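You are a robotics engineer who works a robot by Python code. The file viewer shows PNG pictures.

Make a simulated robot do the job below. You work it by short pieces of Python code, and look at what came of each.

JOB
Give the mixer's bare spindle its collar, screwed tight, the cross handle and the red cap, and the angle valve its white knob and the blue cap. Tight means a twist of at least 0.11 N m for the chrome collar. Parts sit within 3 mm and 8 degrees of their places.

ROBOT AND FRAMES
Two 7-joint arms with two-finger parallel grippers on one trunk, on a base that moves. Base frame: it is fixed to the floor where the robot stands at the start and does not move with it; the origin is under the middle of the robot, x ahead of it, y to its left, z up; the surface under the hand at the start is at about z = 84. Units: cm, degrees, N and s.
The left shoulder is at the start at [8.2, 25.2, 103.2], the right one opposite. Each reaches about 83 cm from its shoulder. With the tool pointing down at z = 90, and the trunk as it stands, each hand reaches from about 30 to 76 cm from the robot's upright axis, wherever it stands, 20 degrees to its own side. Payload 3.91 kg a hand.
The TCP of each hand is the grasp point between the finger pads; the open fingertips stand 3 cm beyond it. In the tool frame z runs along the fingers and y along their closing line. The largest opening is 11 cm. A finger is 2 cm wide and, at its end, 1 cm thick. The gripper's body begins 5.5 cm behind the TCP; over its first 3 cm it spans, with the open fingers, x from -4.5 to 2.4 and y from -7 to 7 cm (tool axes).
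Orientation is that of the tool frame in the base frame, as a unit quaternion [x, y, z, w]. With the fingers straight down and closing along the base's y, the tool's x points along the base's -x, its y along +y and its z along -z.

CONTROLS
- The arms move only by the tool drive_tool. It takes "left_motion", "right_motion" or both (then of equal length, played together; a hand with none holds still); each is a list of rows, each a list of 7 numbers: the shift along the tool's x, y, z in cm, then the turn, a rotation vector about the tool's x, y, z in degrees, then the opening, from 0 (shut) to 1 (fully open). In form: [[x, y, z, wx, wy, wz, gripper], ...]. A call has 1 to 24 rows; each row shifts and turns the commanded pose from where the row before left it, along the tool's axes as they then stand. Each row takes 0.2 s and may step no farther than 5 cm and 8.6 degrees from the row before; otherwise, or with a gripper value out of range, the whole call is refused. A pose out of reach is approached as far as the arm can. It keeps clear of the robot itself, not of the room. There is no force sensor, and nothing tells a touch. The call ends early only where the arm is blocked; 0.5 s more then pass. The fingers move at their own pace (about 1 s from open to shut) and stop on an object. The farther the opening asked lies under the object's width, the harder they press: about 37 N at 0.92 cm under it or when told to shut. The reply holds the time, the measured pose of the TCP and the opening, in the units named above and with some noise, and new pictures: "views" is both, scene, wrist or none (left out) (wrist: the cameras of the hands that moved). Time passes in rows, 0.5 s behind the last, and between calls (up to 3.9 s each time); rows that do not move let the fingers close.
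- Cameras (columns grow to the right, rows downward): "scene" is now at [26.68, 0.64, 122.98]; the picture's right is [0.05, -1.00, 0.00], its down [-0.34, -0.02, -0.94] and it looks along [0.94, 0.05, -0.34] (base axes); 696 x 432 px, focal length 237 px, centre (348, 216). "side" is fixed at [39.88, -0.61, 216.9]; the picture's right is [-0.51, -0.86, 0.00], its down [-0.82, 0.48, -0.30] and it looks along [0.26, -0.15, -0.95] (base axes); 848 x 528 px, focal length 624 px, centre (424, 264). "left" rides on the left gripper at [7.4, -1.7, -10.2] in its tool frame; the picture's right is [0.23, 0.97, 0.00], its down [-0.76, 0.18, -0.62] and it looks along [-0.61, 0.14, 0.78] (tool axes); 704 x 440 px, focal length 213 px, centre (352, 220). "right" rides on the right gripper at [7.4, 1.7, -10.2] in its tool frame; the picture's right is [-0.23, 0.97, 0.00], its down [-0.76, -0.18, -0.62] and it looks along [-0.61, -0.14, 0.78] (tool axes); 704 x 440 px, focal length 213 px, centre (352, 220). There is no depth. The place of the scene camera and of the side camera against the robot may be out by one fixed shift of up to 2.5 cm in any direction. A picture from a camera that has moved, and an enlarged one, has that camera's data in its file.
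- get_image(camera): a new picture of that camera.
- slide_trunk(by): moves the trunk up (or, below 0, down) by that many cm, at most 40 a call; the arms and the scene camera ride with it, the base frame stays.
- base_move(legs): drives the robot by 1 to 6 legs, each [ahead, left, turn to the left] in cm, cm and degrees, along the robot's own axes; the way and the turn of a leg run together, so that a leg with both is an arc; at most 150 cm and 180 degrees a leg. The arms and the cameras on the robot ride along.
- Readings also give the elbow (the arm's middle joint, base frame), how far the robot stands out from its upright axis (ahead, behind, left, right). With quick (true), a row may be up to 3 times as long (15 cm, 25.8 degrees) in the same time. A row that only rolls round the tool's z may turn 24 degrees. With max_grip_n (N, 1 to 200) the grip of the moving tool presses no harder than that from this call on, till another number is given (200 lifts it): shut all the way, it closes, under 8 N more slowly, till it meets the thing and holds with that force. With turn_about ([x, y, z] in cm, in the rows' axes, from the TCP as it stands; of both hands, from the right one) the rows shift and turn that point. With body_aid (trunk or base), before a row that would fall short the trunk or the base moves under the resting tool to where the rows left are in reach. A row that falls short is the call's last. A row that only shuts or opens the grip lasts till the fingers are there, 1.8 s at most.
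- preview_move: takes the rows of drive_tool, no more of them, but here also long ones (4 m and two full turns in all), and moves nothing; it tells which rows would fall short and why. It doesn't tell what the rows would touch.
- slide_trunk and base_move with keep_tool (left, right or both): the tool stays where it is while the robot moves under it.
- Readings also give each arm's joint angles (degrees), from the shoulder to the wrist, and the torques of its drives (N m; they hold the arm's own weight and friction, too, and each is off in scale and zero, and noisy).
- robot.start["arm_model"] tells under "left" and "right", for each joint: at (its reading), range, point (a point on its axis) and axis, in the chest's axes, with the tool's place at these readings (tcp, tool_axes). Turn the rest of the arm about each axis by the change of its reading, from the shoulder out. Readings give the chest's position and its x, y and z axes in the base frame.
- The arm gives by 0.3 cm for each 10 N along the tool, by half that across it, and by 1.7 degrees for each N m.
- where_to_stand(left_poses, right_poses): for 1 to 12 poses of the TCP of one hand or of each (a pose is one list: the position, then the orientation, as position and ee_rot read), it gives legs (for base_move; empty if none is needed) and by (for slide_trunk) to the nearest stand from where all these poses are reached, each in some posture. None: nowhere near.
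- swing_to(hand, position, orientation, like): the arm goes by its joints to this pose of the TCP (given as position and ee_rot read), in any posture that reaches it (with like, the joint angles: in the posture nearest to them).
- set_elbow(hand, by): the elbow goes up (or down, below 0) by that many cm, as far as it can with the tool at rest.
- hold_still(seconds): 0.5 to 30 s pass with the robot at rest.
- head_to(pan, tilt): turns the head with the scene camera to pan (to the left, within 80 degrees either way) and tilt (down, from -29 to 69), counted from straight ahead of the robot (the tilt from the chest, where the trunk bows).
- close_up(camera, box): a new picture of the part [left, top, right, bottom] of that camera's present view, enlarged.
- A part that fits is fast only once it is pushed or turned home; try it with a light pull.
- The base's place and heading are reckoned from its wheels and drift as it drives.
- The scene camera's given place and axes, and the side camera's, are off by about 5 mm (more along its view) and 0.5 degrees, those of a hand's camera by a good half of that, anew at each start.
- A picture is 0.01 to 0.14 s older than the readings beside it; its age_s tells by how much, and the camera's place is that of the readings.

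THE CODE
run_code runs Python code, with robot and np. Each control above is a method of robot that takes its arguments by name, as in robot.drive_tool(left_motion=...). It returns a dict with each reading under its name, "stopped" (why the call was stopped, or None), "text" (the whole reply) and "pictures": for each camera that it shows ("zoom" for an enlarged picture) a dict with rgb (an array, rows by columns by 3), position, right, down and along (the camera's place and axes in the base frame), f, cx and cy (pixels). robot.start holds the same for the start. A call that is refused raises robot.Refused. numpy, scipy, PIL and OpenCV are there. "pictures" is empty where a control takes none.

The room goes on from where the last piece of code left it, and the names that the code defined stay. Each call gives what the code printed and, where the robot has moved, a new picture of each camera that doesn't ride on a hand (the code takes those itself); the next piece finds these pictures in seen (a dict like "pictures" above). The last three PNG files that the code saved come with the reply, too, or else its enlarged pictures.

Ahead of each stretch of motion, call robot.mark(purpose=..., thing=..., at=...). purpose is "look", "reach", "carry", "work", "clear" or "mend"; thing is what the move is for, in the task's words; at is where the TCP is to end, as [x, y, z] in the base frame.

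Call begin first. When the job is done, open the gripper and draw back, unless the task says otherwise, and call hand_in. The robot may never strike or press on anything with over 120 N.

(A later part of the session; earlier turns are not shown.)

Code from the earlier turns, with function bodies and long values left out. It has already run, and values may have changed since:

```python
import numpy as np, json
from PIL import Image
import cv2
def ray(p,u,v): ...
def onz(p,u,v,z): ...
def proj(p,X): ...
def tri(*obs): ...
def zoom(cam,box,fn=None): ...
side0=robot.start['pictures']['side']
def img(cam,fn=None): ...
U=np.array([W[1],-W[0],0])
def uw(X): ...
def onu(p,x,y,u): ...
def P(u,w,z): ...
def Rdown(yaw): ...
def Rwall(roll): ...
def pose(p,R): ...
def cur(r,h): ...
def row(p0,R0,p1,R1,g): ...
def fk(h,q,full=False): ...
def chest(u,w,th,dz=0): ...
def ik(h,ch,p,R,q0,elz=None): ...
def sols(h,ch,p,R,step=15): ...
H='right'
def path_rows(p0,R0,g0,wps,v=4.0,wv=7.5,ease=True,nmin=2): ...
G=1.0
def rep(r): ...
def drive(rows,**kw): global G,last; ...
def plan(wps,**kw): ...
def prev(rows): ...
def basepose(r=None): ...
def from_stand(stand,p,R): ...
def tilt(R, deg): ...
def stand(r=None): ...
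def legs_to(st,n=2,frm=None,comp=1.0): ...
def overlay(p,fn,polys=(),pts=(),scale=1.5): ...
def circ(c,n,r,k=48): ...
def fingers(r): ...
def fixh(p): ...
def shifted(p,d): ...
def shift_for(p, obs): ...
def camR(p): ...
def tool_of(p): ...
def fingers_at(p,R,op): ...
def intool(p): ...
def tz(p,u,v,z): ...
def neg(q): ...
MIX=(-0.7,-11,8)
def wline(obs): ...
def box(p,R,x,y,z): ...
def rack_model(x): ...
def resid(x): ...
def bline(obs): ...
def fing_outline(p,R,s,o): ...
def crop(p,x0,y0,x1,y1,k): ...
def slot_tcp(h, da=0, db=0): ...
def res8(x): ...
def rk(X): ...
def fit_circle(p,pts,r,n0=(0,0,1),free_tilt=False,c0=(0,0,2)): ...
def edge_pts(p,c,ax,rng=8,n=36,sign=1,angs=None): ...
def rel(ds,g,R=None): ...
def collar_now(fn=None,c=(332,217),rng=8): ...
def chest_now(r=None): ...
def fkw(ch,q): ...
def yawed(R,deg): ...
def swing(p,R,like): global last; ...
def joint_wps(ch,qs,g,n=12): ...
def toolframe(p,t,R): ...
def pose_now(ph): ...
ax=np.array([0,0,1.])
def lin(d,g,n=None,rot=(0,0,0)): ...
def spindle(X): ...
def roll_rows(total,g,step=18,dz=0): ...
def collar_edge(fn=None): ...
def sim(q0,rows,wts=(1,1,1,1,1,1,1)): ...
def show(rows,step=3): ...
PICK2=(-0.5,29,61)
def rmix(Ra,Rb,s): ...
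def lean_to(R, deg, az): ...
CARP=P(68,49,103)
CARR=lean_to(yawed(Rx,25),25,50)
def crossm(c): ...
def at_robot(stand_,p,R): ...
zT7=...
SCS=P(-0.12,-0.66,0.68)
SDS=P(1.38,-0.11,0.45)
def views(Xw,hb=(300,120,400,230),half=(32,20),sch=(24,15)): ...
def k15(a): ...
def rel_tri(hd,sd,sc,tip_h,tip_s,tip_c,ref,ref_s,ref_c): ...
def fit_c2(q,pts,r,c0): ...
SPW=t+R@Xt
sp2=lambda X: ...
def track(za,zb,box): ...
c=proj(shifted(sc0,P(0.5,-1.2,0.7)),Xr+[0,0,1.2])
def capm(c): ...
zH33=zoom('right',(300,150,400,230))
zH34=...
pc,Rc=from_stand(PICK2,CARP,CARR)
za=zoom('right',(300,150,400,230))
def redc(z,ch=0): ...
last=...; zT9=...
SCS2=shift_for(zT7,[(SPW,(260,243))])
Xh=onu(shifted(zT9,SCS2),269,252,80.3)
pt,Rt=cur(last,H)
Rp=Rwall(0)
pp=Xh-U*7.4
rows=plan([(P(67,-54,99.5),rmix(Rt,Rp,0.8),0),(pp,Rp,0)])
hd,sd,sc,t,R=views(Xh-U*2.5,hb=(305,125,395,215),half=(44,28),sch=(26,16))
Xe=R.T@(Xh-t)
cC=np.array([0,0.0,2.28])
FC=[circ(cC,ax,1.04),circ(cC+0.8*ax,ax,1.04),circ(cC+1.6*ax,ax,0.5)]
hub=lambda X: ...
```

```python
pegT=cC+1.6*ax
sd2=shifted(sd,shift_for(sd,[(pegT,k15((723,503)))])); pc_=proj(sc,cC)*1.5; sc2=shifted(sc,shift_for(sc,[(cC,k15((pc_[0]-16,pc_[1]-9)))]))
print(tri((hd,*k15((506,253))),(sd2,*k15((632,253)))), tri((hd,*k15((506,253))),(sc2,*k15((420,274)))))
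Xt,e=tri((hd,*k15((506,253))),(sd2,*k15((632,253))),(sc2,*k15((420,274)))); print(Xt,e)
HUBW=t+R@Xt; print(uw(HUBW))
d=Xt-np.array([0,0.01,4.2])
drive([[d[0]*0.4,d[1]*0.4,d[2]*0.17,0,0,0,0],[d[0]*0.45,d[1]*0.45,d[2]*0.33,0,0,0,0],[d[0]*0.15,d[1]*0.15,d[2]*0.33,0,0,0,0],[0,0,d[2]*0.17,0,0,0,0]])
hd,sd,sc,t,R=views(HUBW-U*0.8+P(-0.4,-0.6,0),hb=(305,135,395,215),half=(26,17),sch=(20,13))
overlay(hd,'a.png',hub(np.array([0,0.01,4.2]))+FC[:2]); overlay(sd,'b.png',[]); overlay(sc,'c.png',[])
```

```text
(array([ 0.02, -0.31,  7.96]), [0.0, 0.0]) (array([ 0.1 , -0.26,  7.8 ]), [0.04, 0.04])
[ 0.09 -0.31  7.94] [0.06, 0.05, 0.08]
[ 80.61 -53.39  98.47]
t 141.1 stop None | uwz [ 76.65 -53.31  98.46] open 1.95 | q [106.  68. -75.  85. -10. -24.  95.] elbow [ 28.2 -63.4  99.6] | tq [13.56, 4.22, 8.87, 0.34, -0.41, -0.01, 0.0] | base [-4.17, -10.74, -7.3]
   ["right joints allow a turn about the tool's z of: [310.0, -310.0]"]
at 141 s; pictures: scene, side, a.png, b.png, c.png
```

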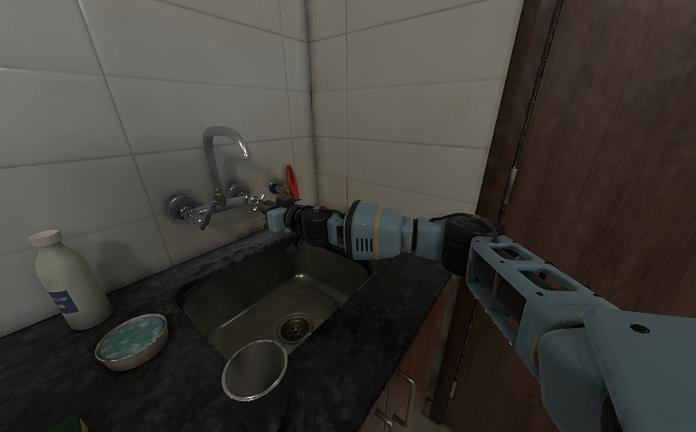

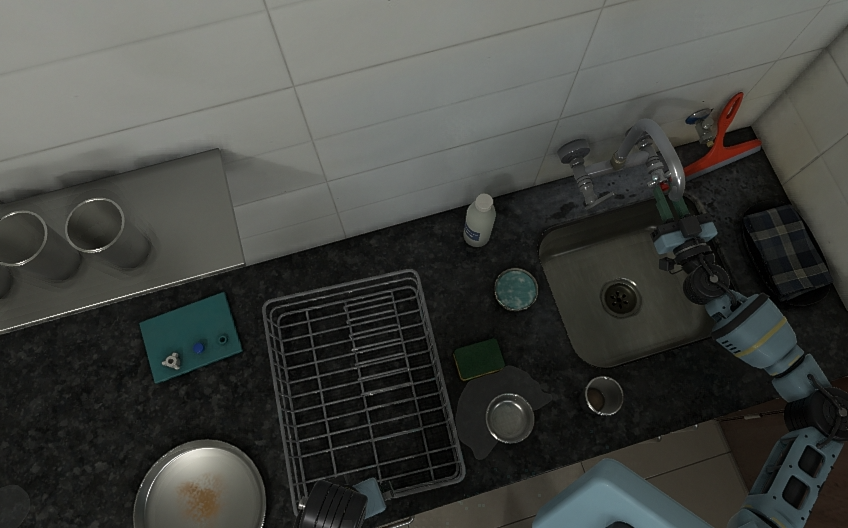

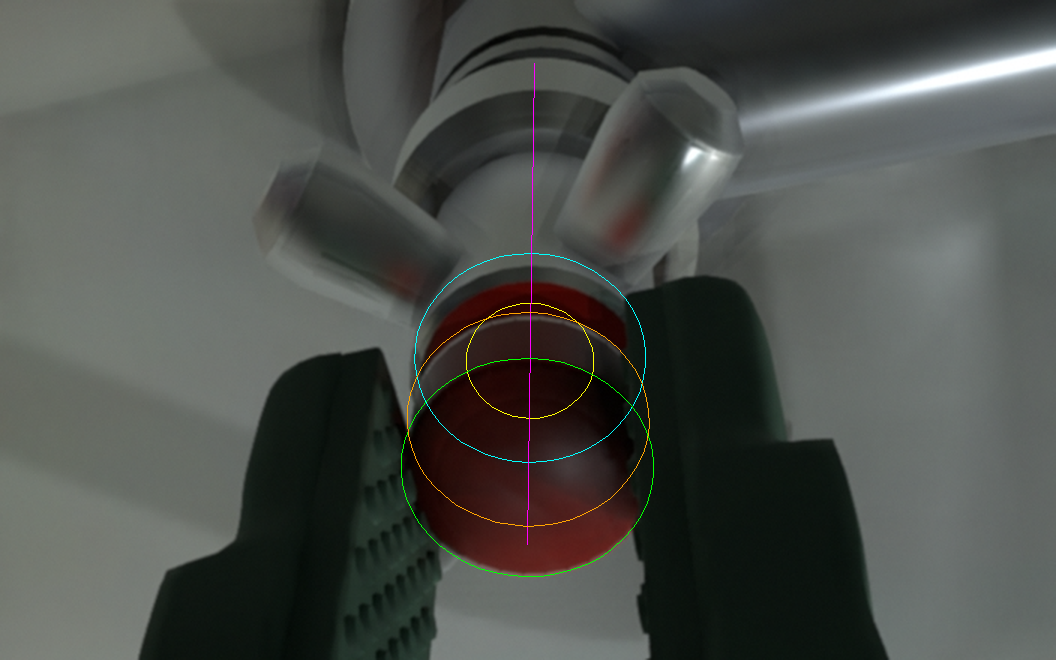

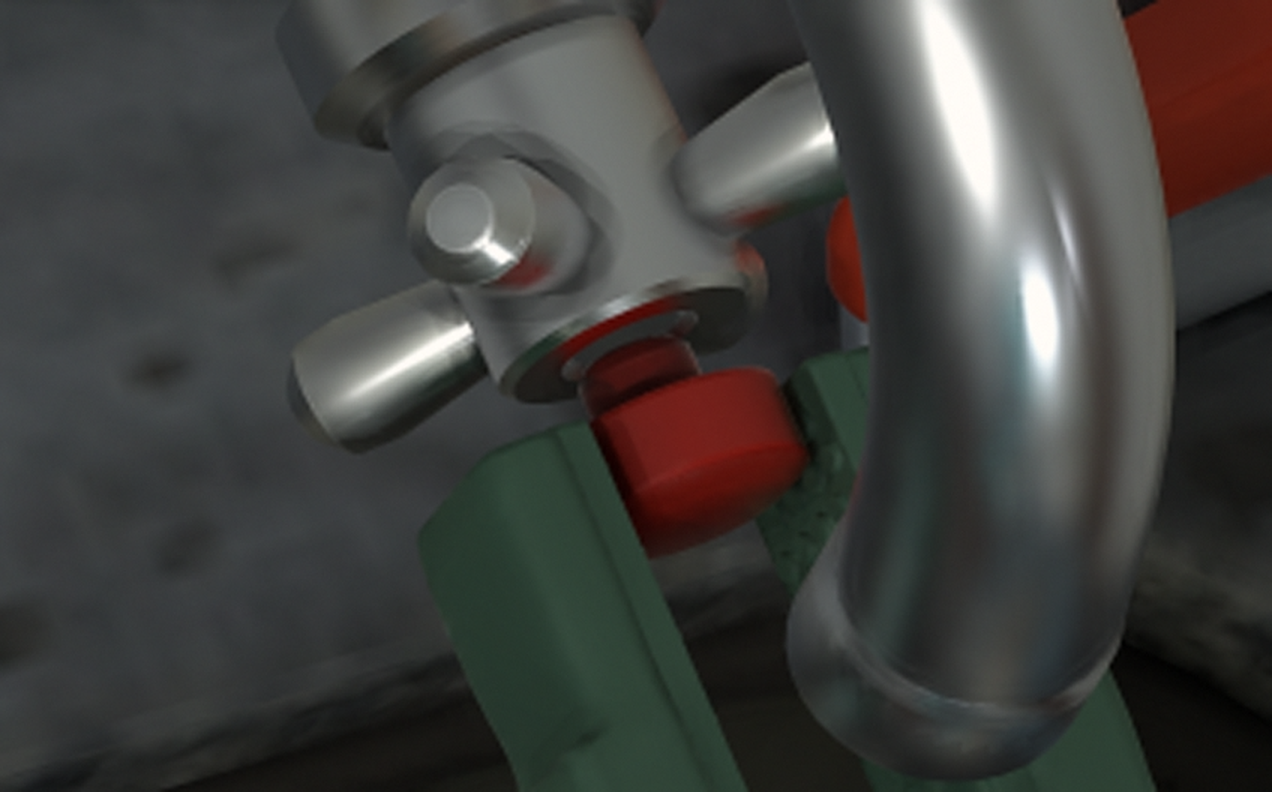

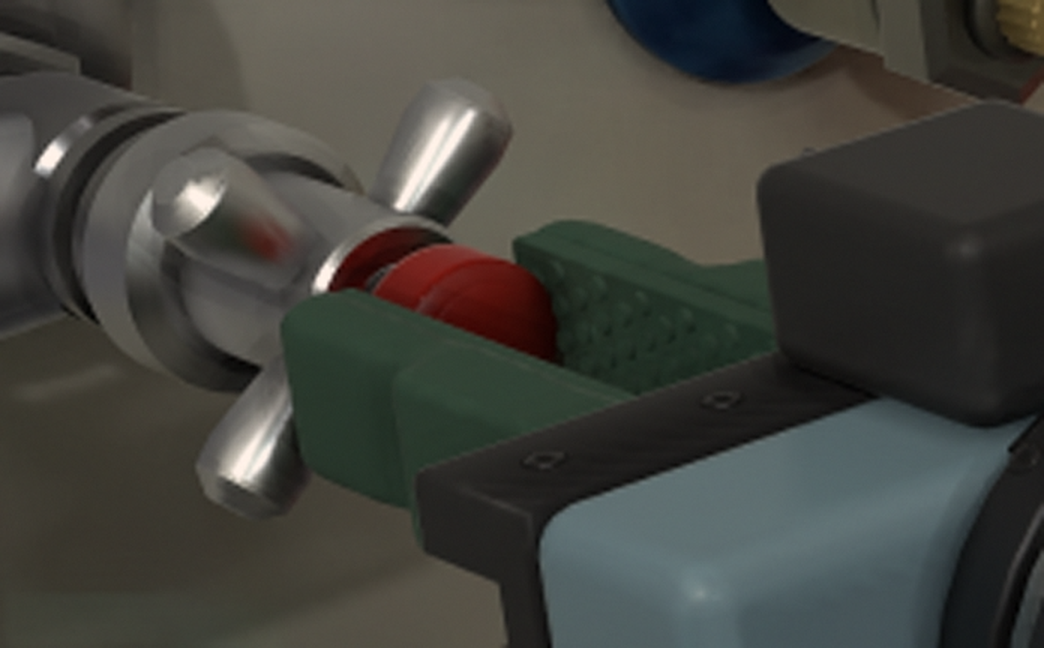

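```python
robot.mark(purpose='work',thing='red cap',at=(t+R@np.array([0,0,0.85])).tolist())
drive([[-0.1,0,0.1,0,0,0,0],[0,0,0.25,0,0,0,0],[0,0,0.3,0,0,0,0],[0,0,0.3,0,0,0,0],[0,0,0.2,0,0,0,0]])
hd,sd,sc,t,R=views(HUBW-U*0.8+P(-0.4,-0.6,0),hb=(305,135,395,215),half=(26,17),sch=(20,13))
overlay(hd,'a.png',FC[:2]); overlay(sd,'b.png',[]); overlay(sc,'c.png',[])
```

```text
t 142.6 stop None | uwz [ 77.23 -53.39  98.51] open 1.95 | q [107.  66. -75.  83. -10. -22.  94.] elbow [ 29.  -62.8  99.8] | tq [16.61, 2.49, 10.66, -0.72, -0.61, -0.13, 0.07] | base [-4.18, -10.74, -7.3]
   ["right joints allow a turn about the tool's z of: [310.0, -320.0]"]
at 143 s; pictures: scene, side, a.png, b.png, c.png
```

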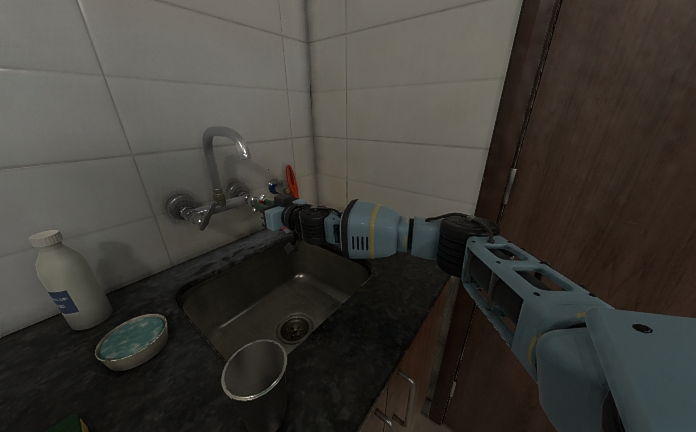

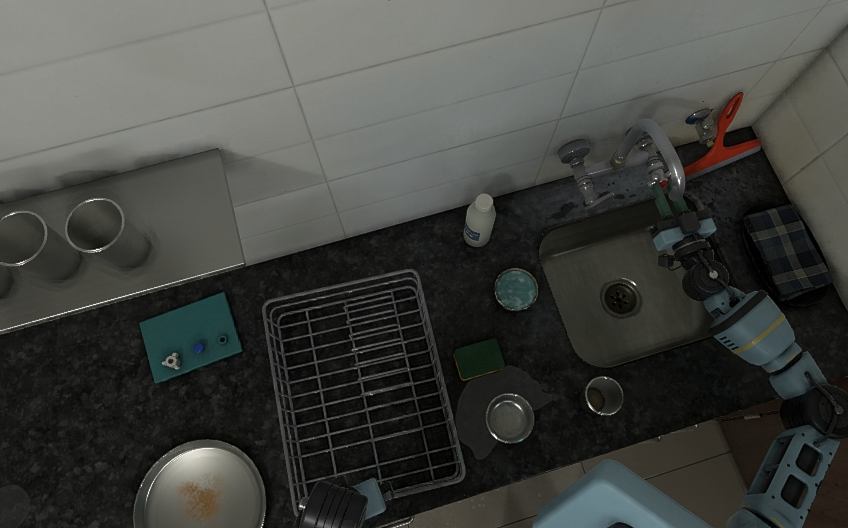

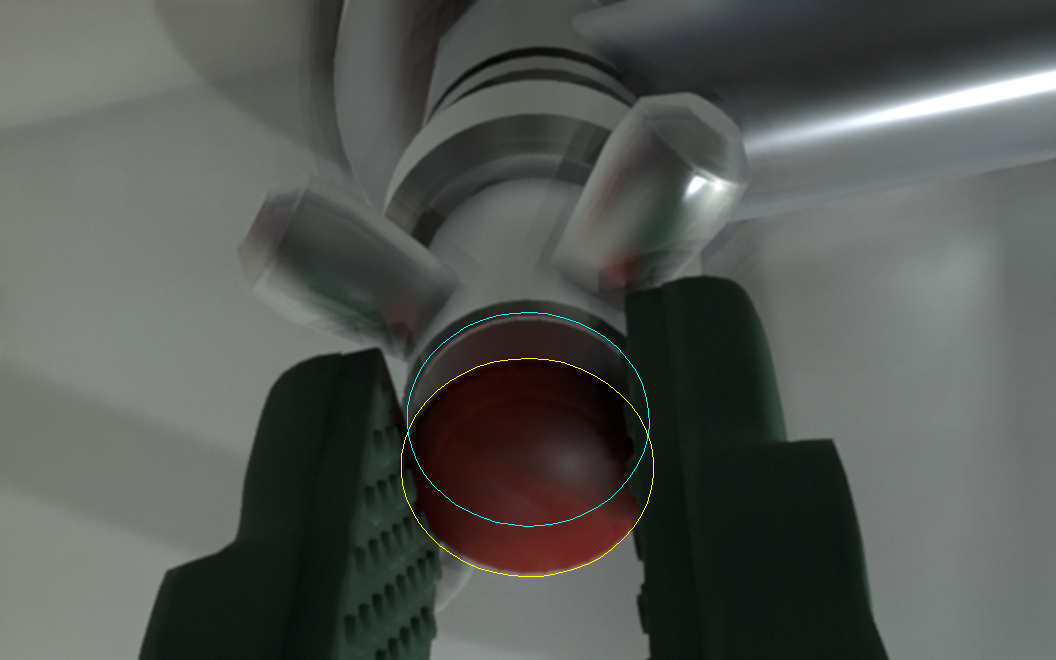

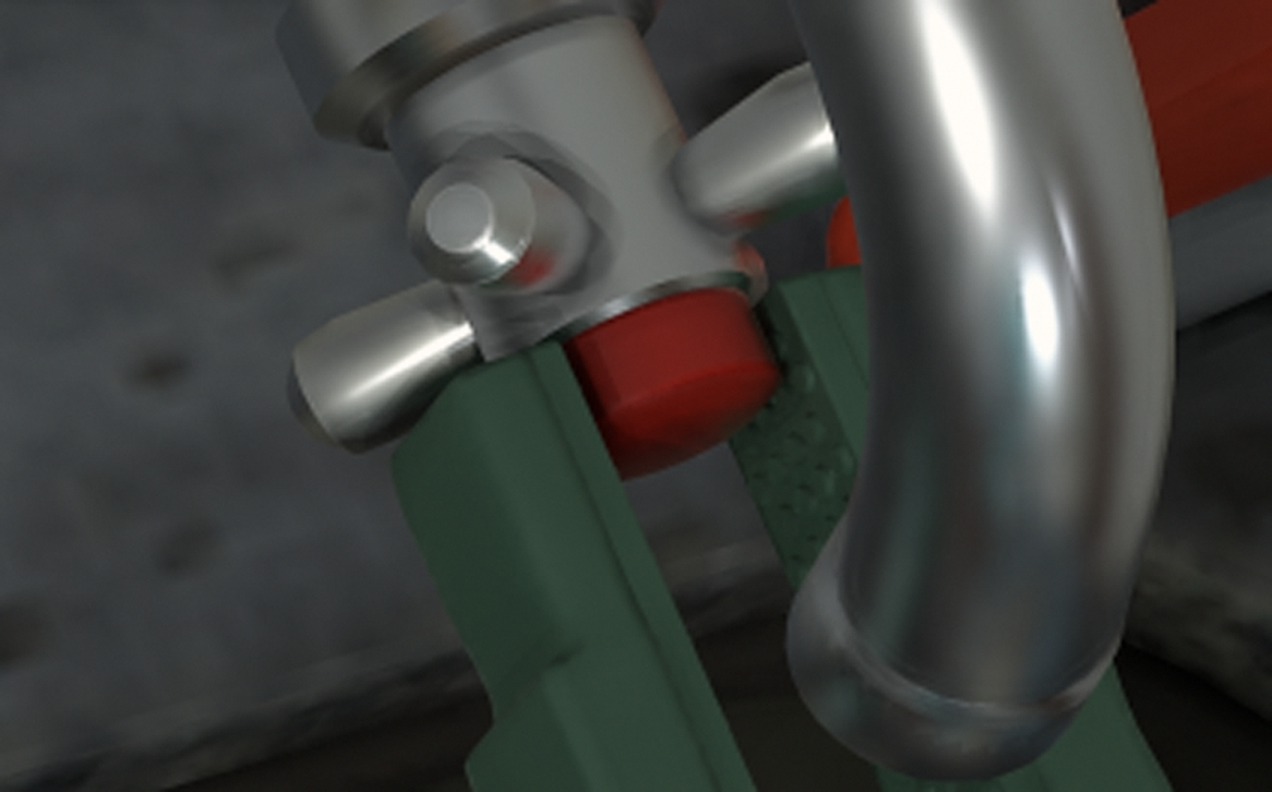

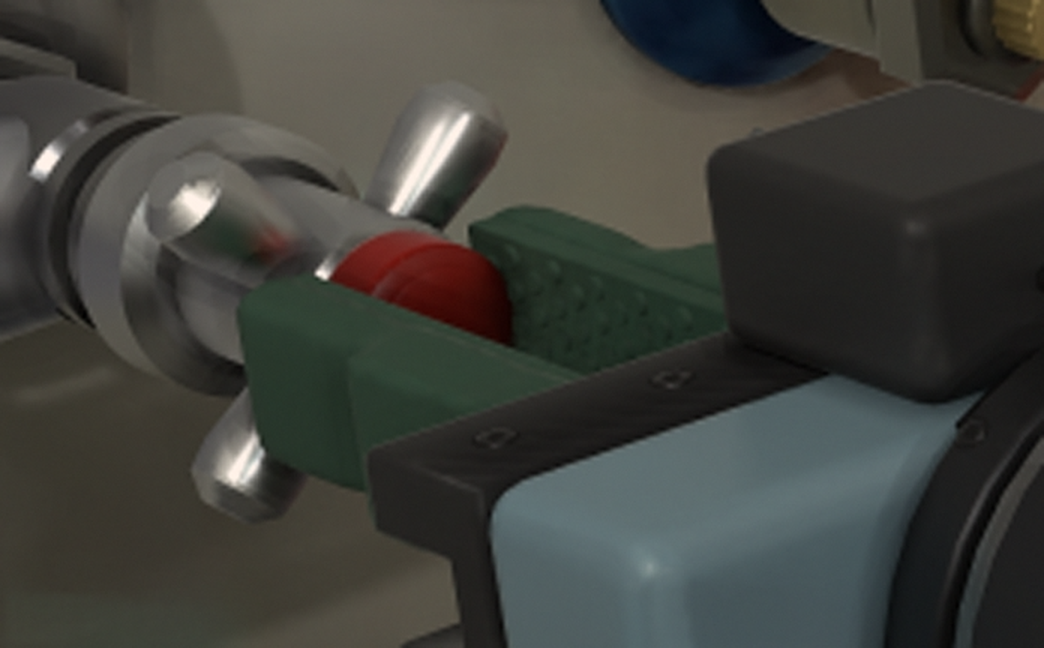

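```python
cS=proj(shifted(side0,SDS),HUBW-U*0.8+P(-0.4,-0.6,0)); boxS=[cS[0]-26,cS[1]-17,cS[0]+26,cS[1]+17]
s0_=zoom('side',boxS)
drive([[0,0,0.3,0,0,0,0],[0,0,0.25,0,0,0,0]])
s1_=zoom('side',boxS,'a.png'); print('cap moved px (78/cm)',track(s0_,s1_,(420,215,500,300)))
drive([[0,0,-0.45,0,0,0,0],[0,0,-0.4,0,0,0,0],[0,0,-0.3,0,0,0,0]])
s2_=zoom('side',boxS,'b.png'); print('cap moved px',track(s1_,s2_,(420,215,500,300)))
```

```text
t 143.1 stop None | uwz [ 77.25 -53.39  98.52] open 1.95 | q [107.  66. -75.  83.  -9. -22.  93.] elbow [ 29.1 -62.4  99.5] | tq [19.08, 0.45, 11.21, -2.15, -0.58, -0.31, -0.06] | base [-4.19, -10.73, -7.4]
   ["right joints allow a turn about the tool's z of: [310.0, -320.0]"]
cap moved px (78/cm) (0, 0, 1.0)
t 144.2 stop None | uwz [ 77.26 -53.38  98.47] open 1.94 | q [106.  67. -75.  84. -10. -23.  93.] elbow [ 28.6 -62.8  99.7] | tq [15.88, 3.6, 9.59, 0.59, -0.57, 0.13, 0.06] | base [-4.16, -10.74, -7.3]
   ["right joints allow a turn about the tool's z of: [310.0, -310.0]"]
cap moved px (7, 12, 0.99)
at 144 s; pictures: scene, side, a.png, b.png
```

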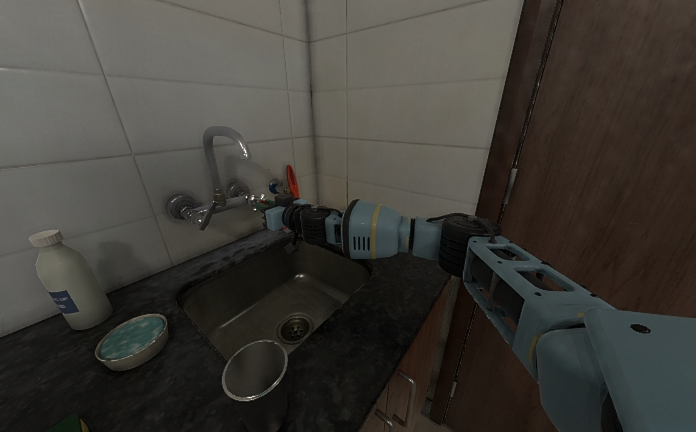

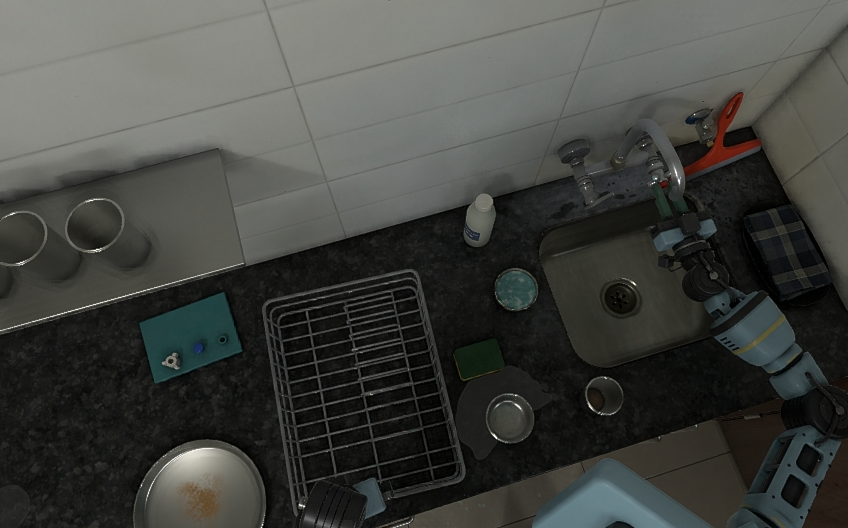

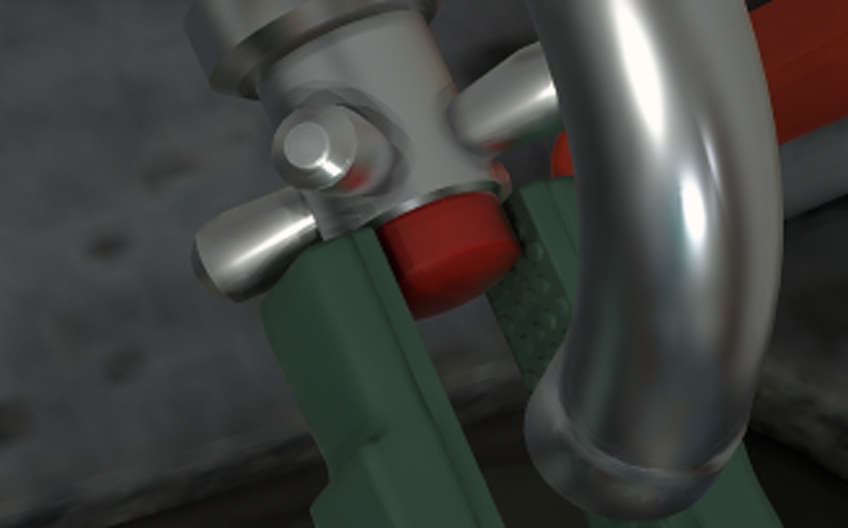

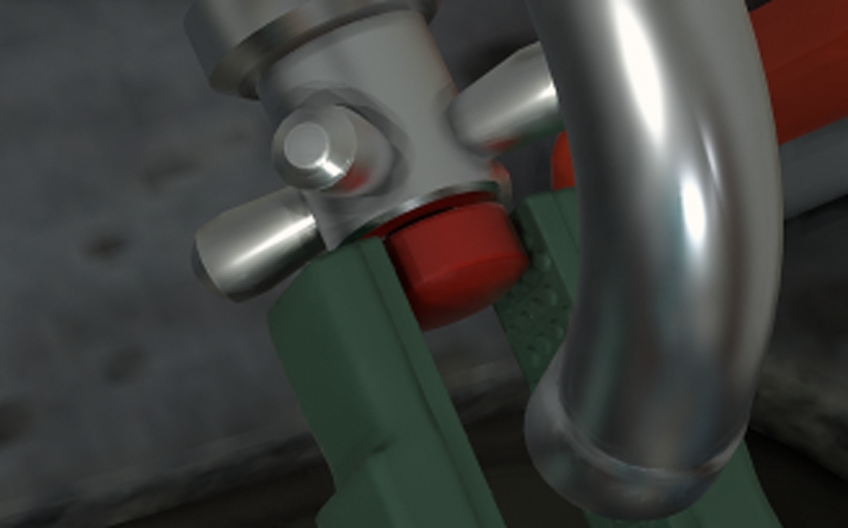

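```python
robot.mark(purpose='work',thing='red cap',at=(t+R@np.array([0,0,0.0])).tolist())
drive([[0,0,0.22,0,0,0,0],[0,0,0,0,0,0,0.235],[0,0,-0.3,0,0,0,0.235],[0,0,0,0,0,0,0.235],[0,0,0,0,0,0,0]])
s3_=zoom('side',boxS,'a.png'); print('cap moved px',track(s1_,s3_,(420,215,500,300)))
zh=zoom('right',(305,135,395,215)); overlay(intool(zh),'b.png',FC[:2])
```

```text
t 145.9 stop None | uwz [ 77.1  -53.34  98.67] open 1.94 | q [107.  67. -76.  84. -10. -23.  95.] elbow [ 28.8 -62.7 100. ] | tq [14.96, 3.58, 8.62, 0.59, -0.26, 0.22, -0.03] | base [-4.17, -10.74, -7.3]
   ["right joints allow a turn about the tool's z of: [310.0, -310.0]"]
cap moved px (6, 10, 0.99)
at 146 s; pictures: scene, side, a.png, b.png
```

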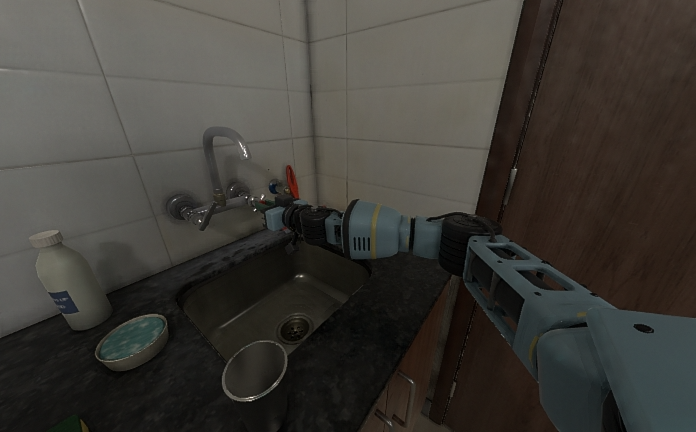

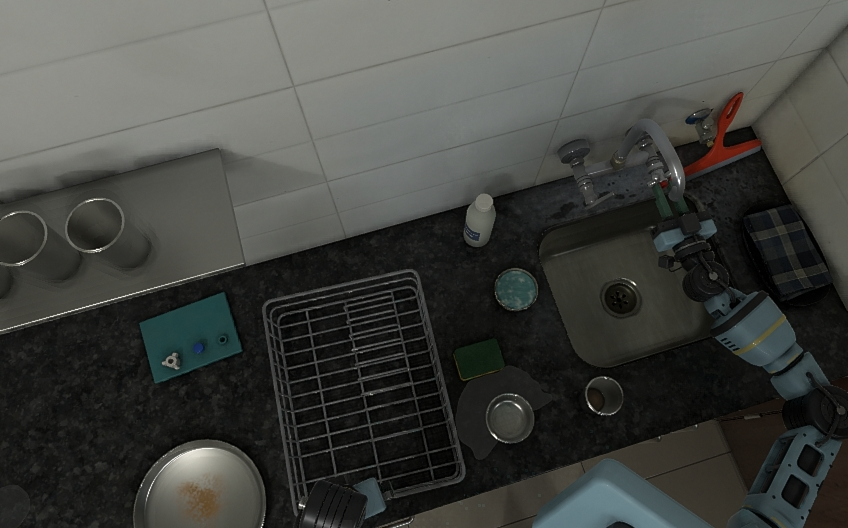

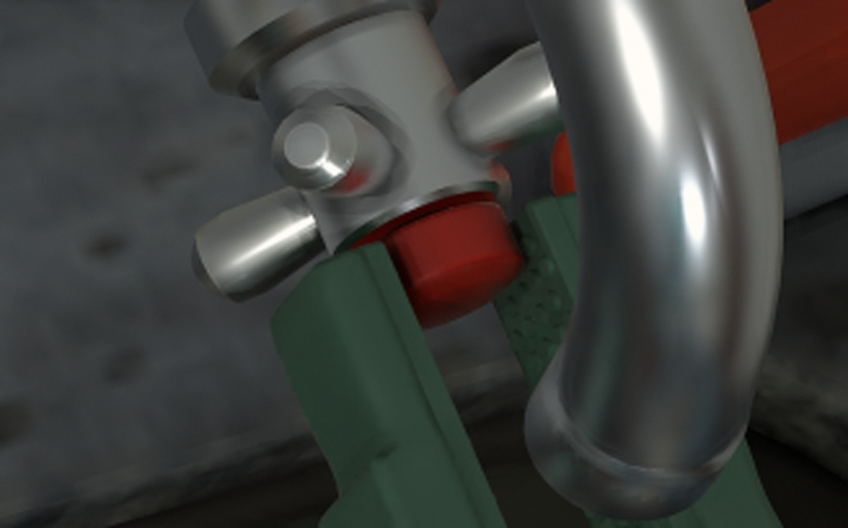

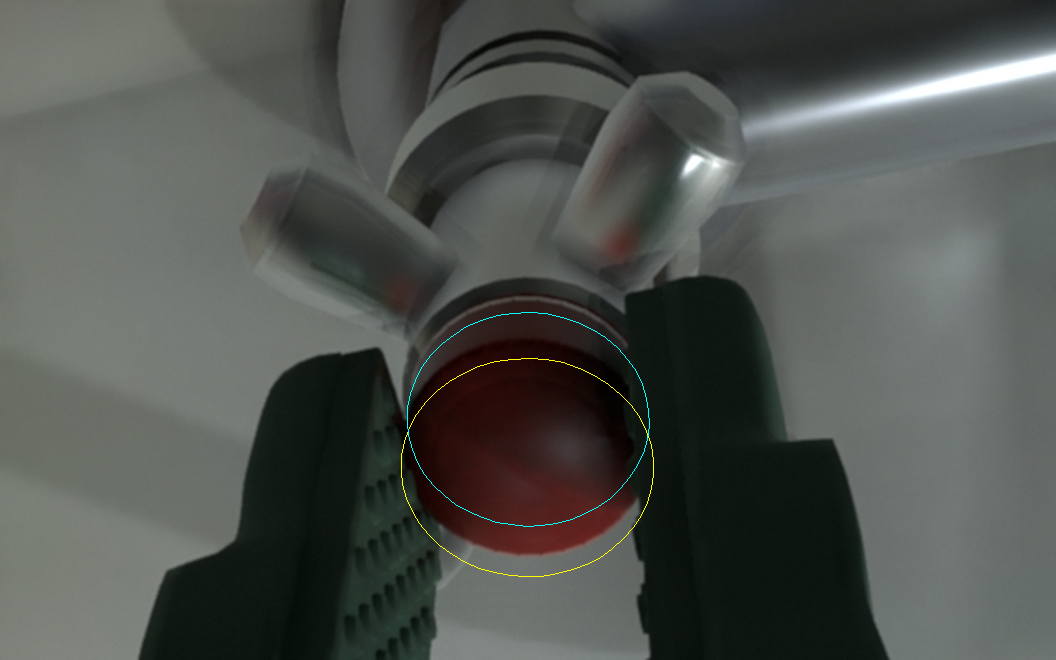

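```python
drive([[0,0,0.3,0,0,0,0],[0,0,0.35,0,0,0,0],[0,0,0.35,0,0,0,0],[0,0,0.25,0,0,0,0]])
s4_=zoom('side',boxS,'a.png'); print('cap vs first press, px',track(s1_,s4_,(420,215,500,300)))
zh=zoom('right',(305,135,395,215)); overlay(intool(zh),'b.png',FC[:2])
```

```text
t 147.1 stop None | uwz [ 77.2  -53.45  98.7 ] open 1.97 | q [108.  66. -76.  83. -10. -22.  94.] elbow [ 29.1 -62.6 100.4] | tq [17.05, 1.26, 10.53, -2.46, -0.39, -0.4, -0.02] | base [-4.19, -10.74, -7.4]
   ["right joints allow a turn about the tool's z of: [310.0, -320.0]"]
cap vs first press, px (3, -2, 0.98)
at 147 s; pictures: scene, side, a.png, b.png
```

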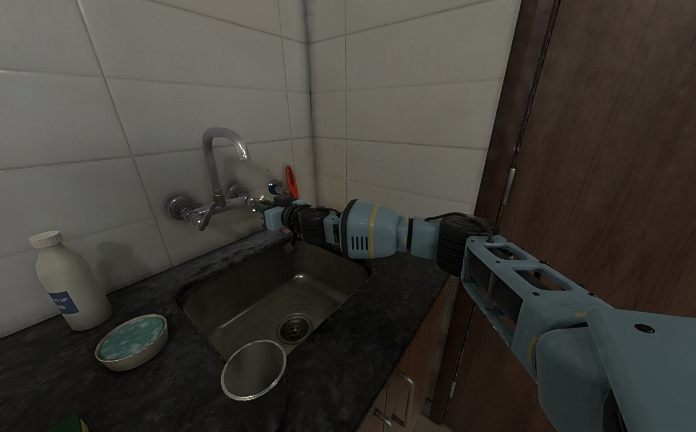

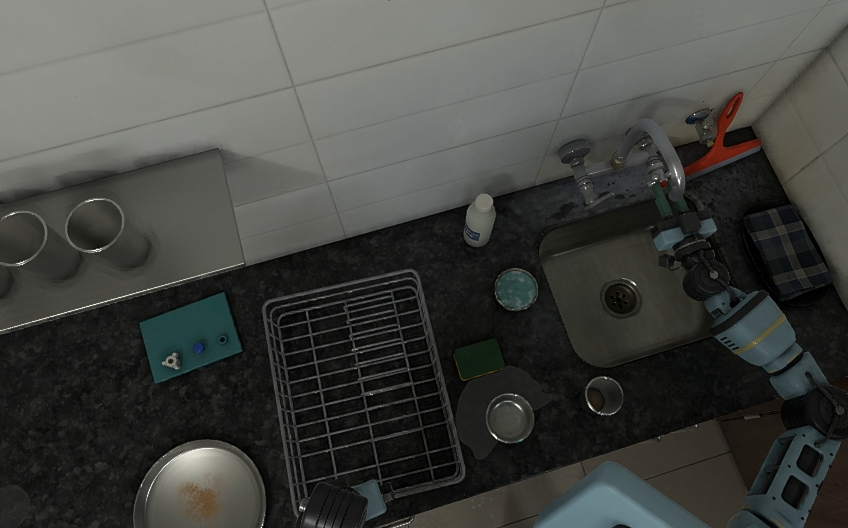

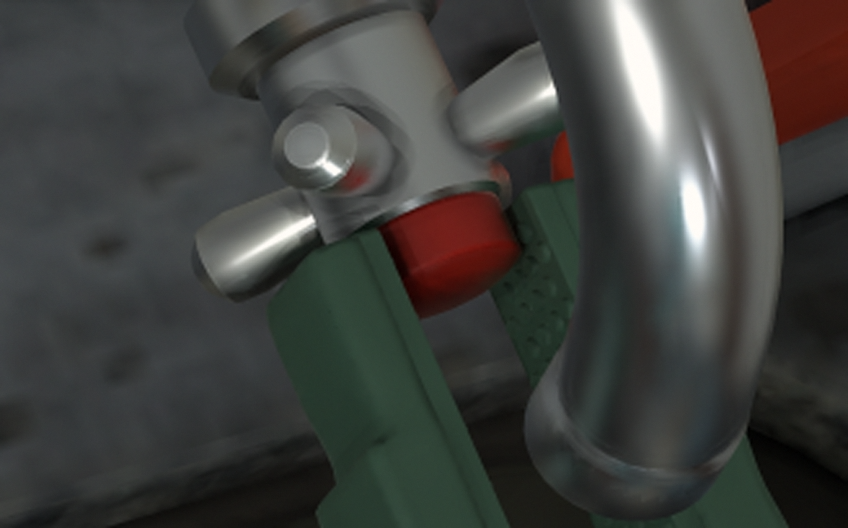

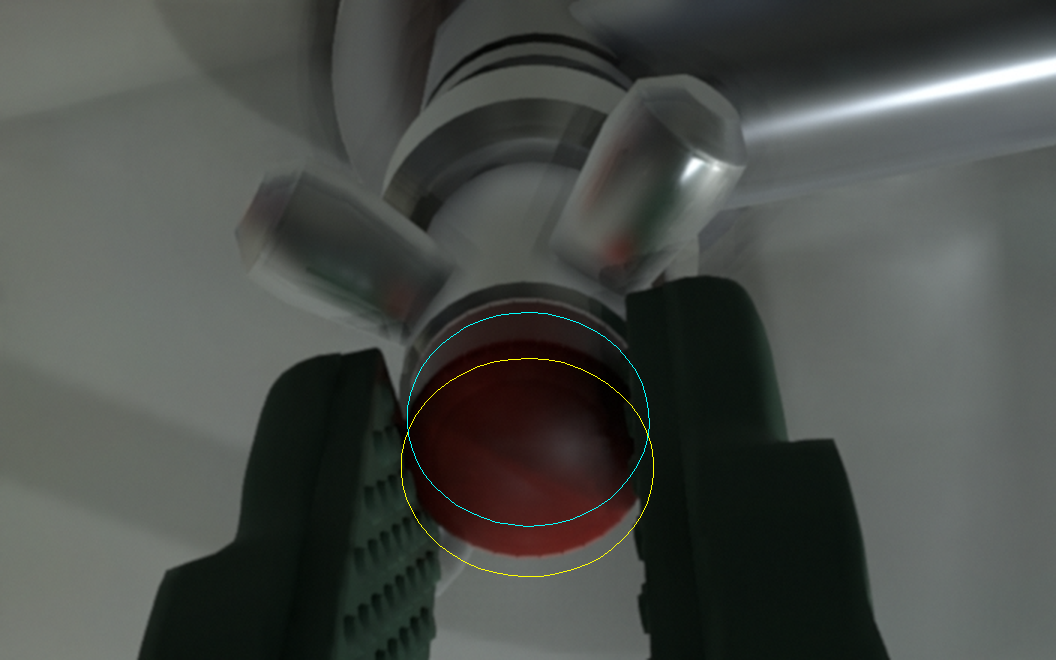

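```python
drive([[0,0,-0.5,0,0,0,0],[0,0,-0.5,0,0,0,0],[0,0,-0.32,0,0,0,0]])
s5_=zoom('side',boxS,'a.png'); print('cap moved px',track(s4_,s5_,(420,215,500,300)))
```

```text
t 148.1 stop None | uwz [ 77.07 -53.3   98.54] open 1.93 | q [107.  67. -75.  84. -10. -24.  94.] elbow [ 28.7 -62.7 100. ] | tq [14.78, 3.41, 8.67, 0.44, -0.36, 0.23, -0.04] | base [-4.17, -10.74, -7.3]
   ["right joints allow a turn about the tool's z of: [310.0, -310.0]"]
cap moved px (6, 19, 0.99)
at 148 s; pictures: scene, side, a.png
```

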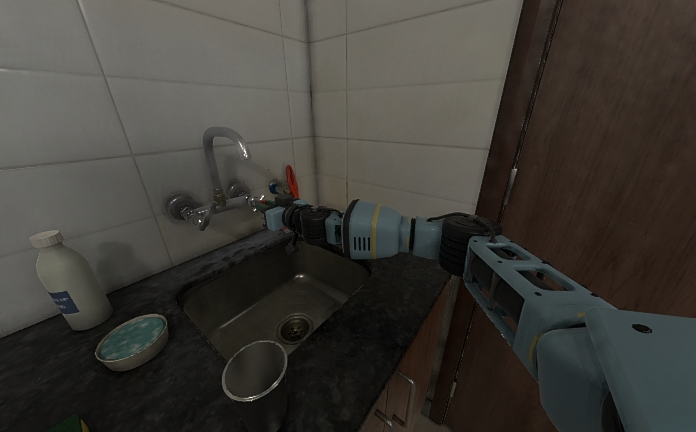

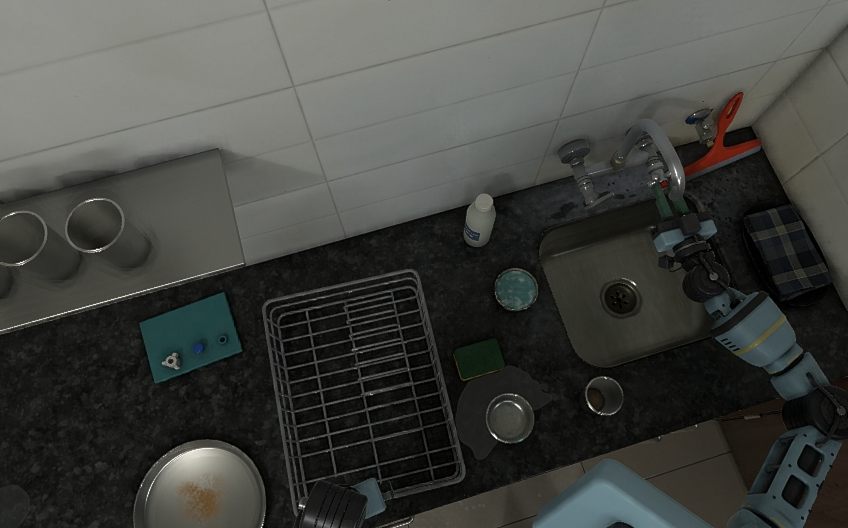

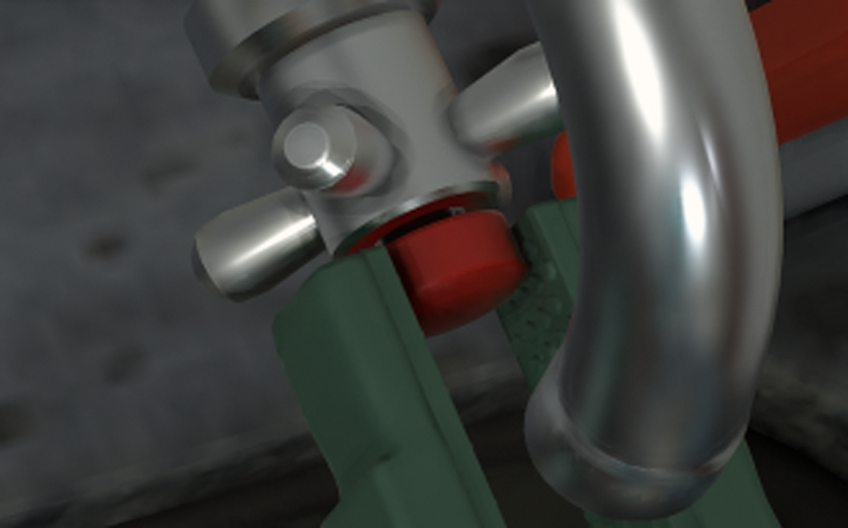

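```python
import inspect
a=zoom('right',(280,110,420,250),'a.png')
b=zoom('side',boxS,'b.png')
sc0=img('scene'); c=proj(shifted(sc0,SCS),P(80,-53.4,98.55)); print(c)
zc=zoom('scene',[c[0]-30,c[1]-20,c[0]+30,c[1]+20],'c.png')
```

```text
[262.89 204.25]
at 148 s; pictures: a.png, b.png, c.png
```

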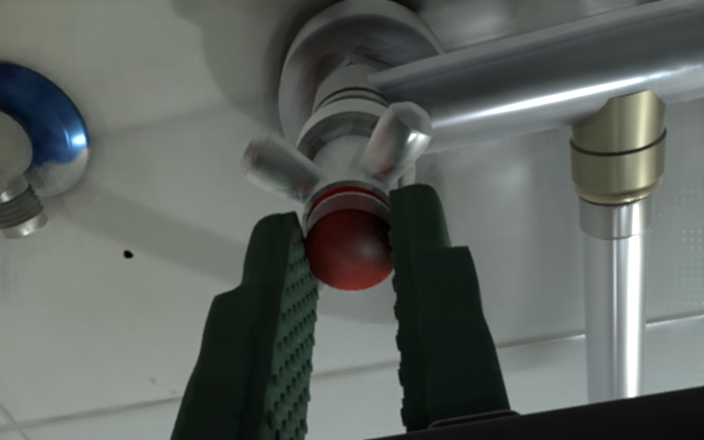

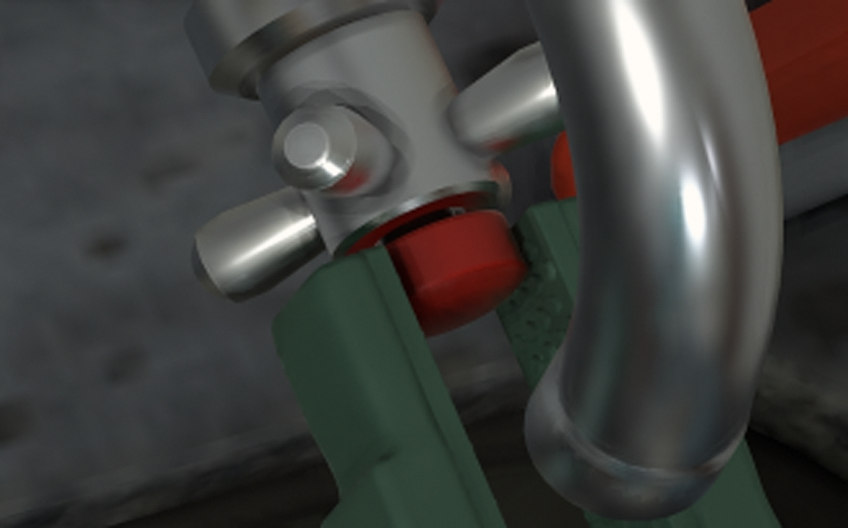

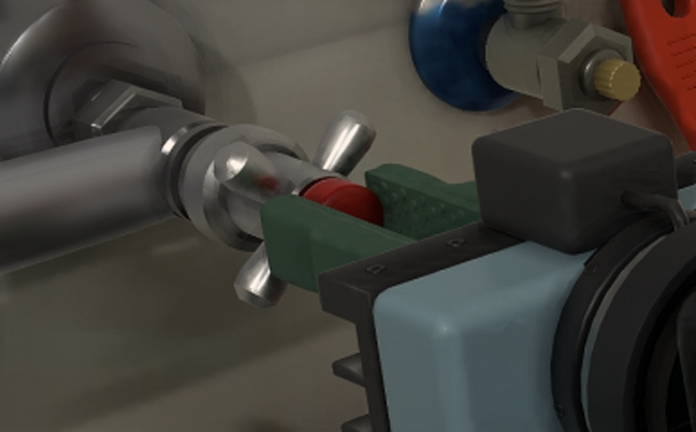

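```python
def trk(za,zb,box,m=40):
    x0,y0,x1,y1=box; A=cv2.GaussianBlur(za['rgb'].astype(np.float32),(0,0),1.2); B=cv2.GaussianBlur(zb['rgb'].astype(np.float32),(0,0),1.2)
    X0,Y0=max(0,x0-m),max(0,y0-m)
    r=cv2.matchTemplate(B[Y0:y1+m,X0:x1+m],A[y0:y1,x0:x1],cv2.TM_CCOEFF_NORMED); _,v,_,(x,y)=cv2.minMaxLoc(r)
    dx=dy=0
    if 0<x<r.shape[1]-1: dx=0.5*(r[y,x-1]-r[y,x+1])/(r[y,x-1]-2*r[y,x]+r[y,x+1])
    if 0<y<r.shape[0]-1: dy=0.5*(r[y-1,x]-r[y+1,x])/(r[y-1,x]-2*r[y,x]+r[y+1,x])
    return np.round([x+dx-(x0-X0),y+dy-(y0-Y0)],1)
ref=zoom('side',boxS)
BC=(440,235,535,325); BF=(270,300,420,450); BX=(260,90,370,200)
cmd=0; log=[]
def step(dz,g=0,n=1,**kw):
    global cmd,last,G
    last=robot.drive_tool(right_motion=[[0,0,dz/n,0,0,0,g]]*n,**kw); G=g; cmd+=dz
    z=zoom('side',boxS); p,R=cur(last,H); log.append((cmd,z))
    print(round(cmd,2),'cap',trk(ref,z,BC),'fing',trk(ref,z,BF),'cross',trk(ref,z,BX),'| uwz',uw(p),'op',last['right_opening'],'tq',last['right_joint torques'],last['stopped'])
    return z
print('seated refs', trk(ref,s1_,BC), trk(ref,s4_,BC))
p,R=cur(last,H)
robot.mark(purpose='work',thing='red cap',at=[float(x) for x in p+U*0.3])
for dz in (0.1,0.1,0.1,0.1,0.15,0.2): z=step(dz)
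Image.fromarray(z['rgb']).save('b.png')
```

```text
seated refs [ -6.5 -18.6] [ -6.3 -19. ]
0.1 cap [-3.9 -6.8] fing [-0.9 -0.5] cross [-0.  0.] | uwz [ 77.08 -53.28  98.59] op 1.93 tq [14.71, 4.19, 8.82, 0.41, -0.39, 0.07, -0.11] None
0.2 cap [ -1.5 -10.4] fing [ 2.3 -2.1] cross [0. 0.] | uwz [ 77.14 -53.4   98.64] op 1.93 tq [14.68, 4.74, 8.97, 1.17, -0.31, 0.08, -0.06] None
0.3 cap [ -0.9 -12.5] fing [ 3.8 -1.6] cross [0. 0.] | uwz [ 77.14 -53.39  98.65] op 1.93 tq [14.57, 3.52, 9.0, 0.5, -0.39, -0.01, -0.01] None
0.4 cap [ -0.7 -13. ] fing [ 4.1 -2. ] cross [0. 0.] | uwz [ 77.15 -53.38  98.66] op 1.93 tq [15.23, 2.4, 8.83, 0.02, -0.37, 0.07, -0.09] None
0.55 cap [ -1.4 -15.5] fing [ 4.7 -1.6] cross [ 0.1 -0. ] | uwz [ 77.25 -53.39  98.63] op 1.93 tq [15.78, 2.92, 9.81, -1.12, -0.38, -0.06, -0.08] None
0.75 cap [ -6.6 -18.9] fing [ 1.3 -2.2] cross [ 0. -0.] | uwz [ 77.26 -53.34  98.59] op 1.93 tq [15.81, 1.59, 9.94, -0.84, -0.52, -0.05, -0.04] None
at 151 s; pictures: scene, side, b.png
```

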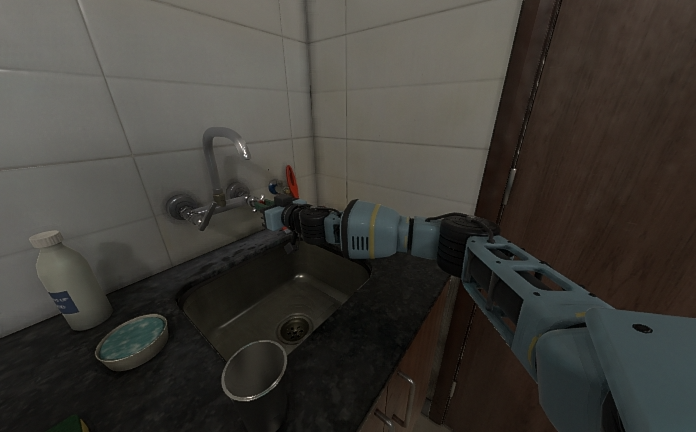

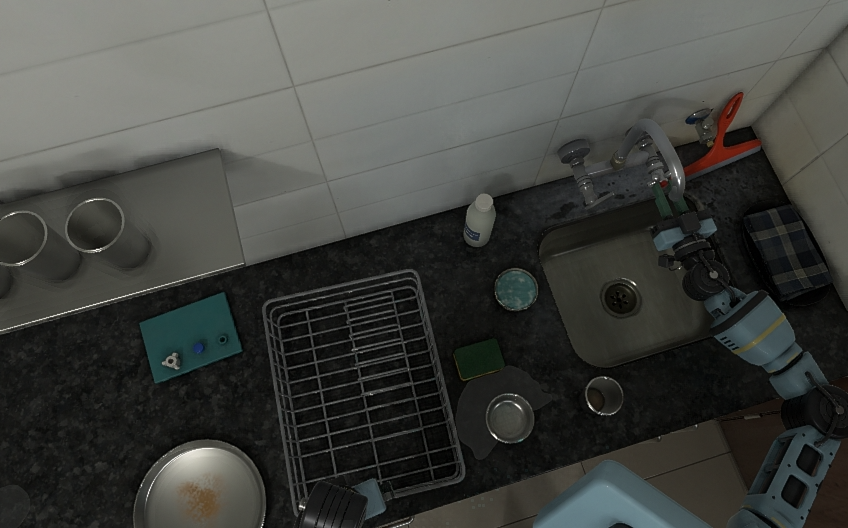

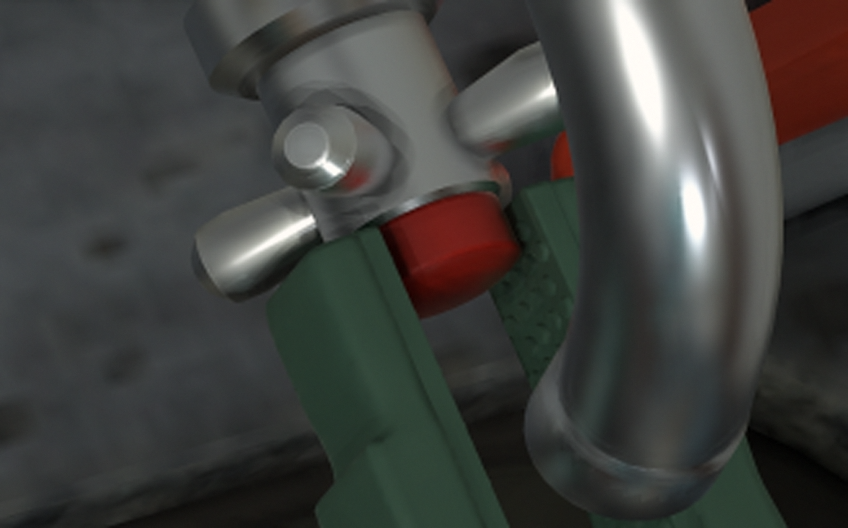

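```python
BF=(300,225,400,300)
z=step(0.35)
z=step(-0.75,n=2)
for dz in (-0.1,-0.06,-0.05):
    z=step(dz)
    if np.linalg.norm(trk(ref,z,BC)-[-6.6,-18.9])>2.0: break
Image.fromarray(z['rgb']).save('b.png')
```

```text
1.1 cap [ -6.4 -19.2] fing [-0.1 -3.5] cross [ 0.1 -0.1] | uwz [ 77.27 -53.35  98.59] op 1.93 tq [17.47, 2.07, 9.84, -1.69, -0.43, -0.49, -0.04] None
0.35 cap [ -6.4 -18.8] fing [-0.5 -3.3] cross [ 0. -0.] | uwz [ 77.26 -53.34  98.59] op 1.93 tq [14.79, 3.23, 8.8, 0.39, -0.37, 0.08, 0.03] None
0.25 cap [ -6.5 -18.7] fing [-0.6 -3.3] cross [ 0. -0.] | uwz [ 77.26 -53.34  98.58] op 1.93 tq [14.24, 3.42, 9.0, 0.81, -0.35, 0.27, 0.15] None
0.19 cap [ -6.6 -18.7] fing [-0.6 -3.3] cross [ 0. -0.] | uwz [ 77.26 -53.33  98.58] op 1.93 tq [13.83, 3.7, 8.59, 2.13, -0.26, 0.34, 0.01] None
0.14 cap [ -6.7 -18.7] fing [-0.6 -3.3] cross [-0.  0.] | uwz [ 77.26 -53.34  98.58] op 1.93 tq [13.66, 3.97, 8.21, 1.71, -0.31, 0.44, 0.08] None
at 153 s; pictures: scene, side, b.png
```

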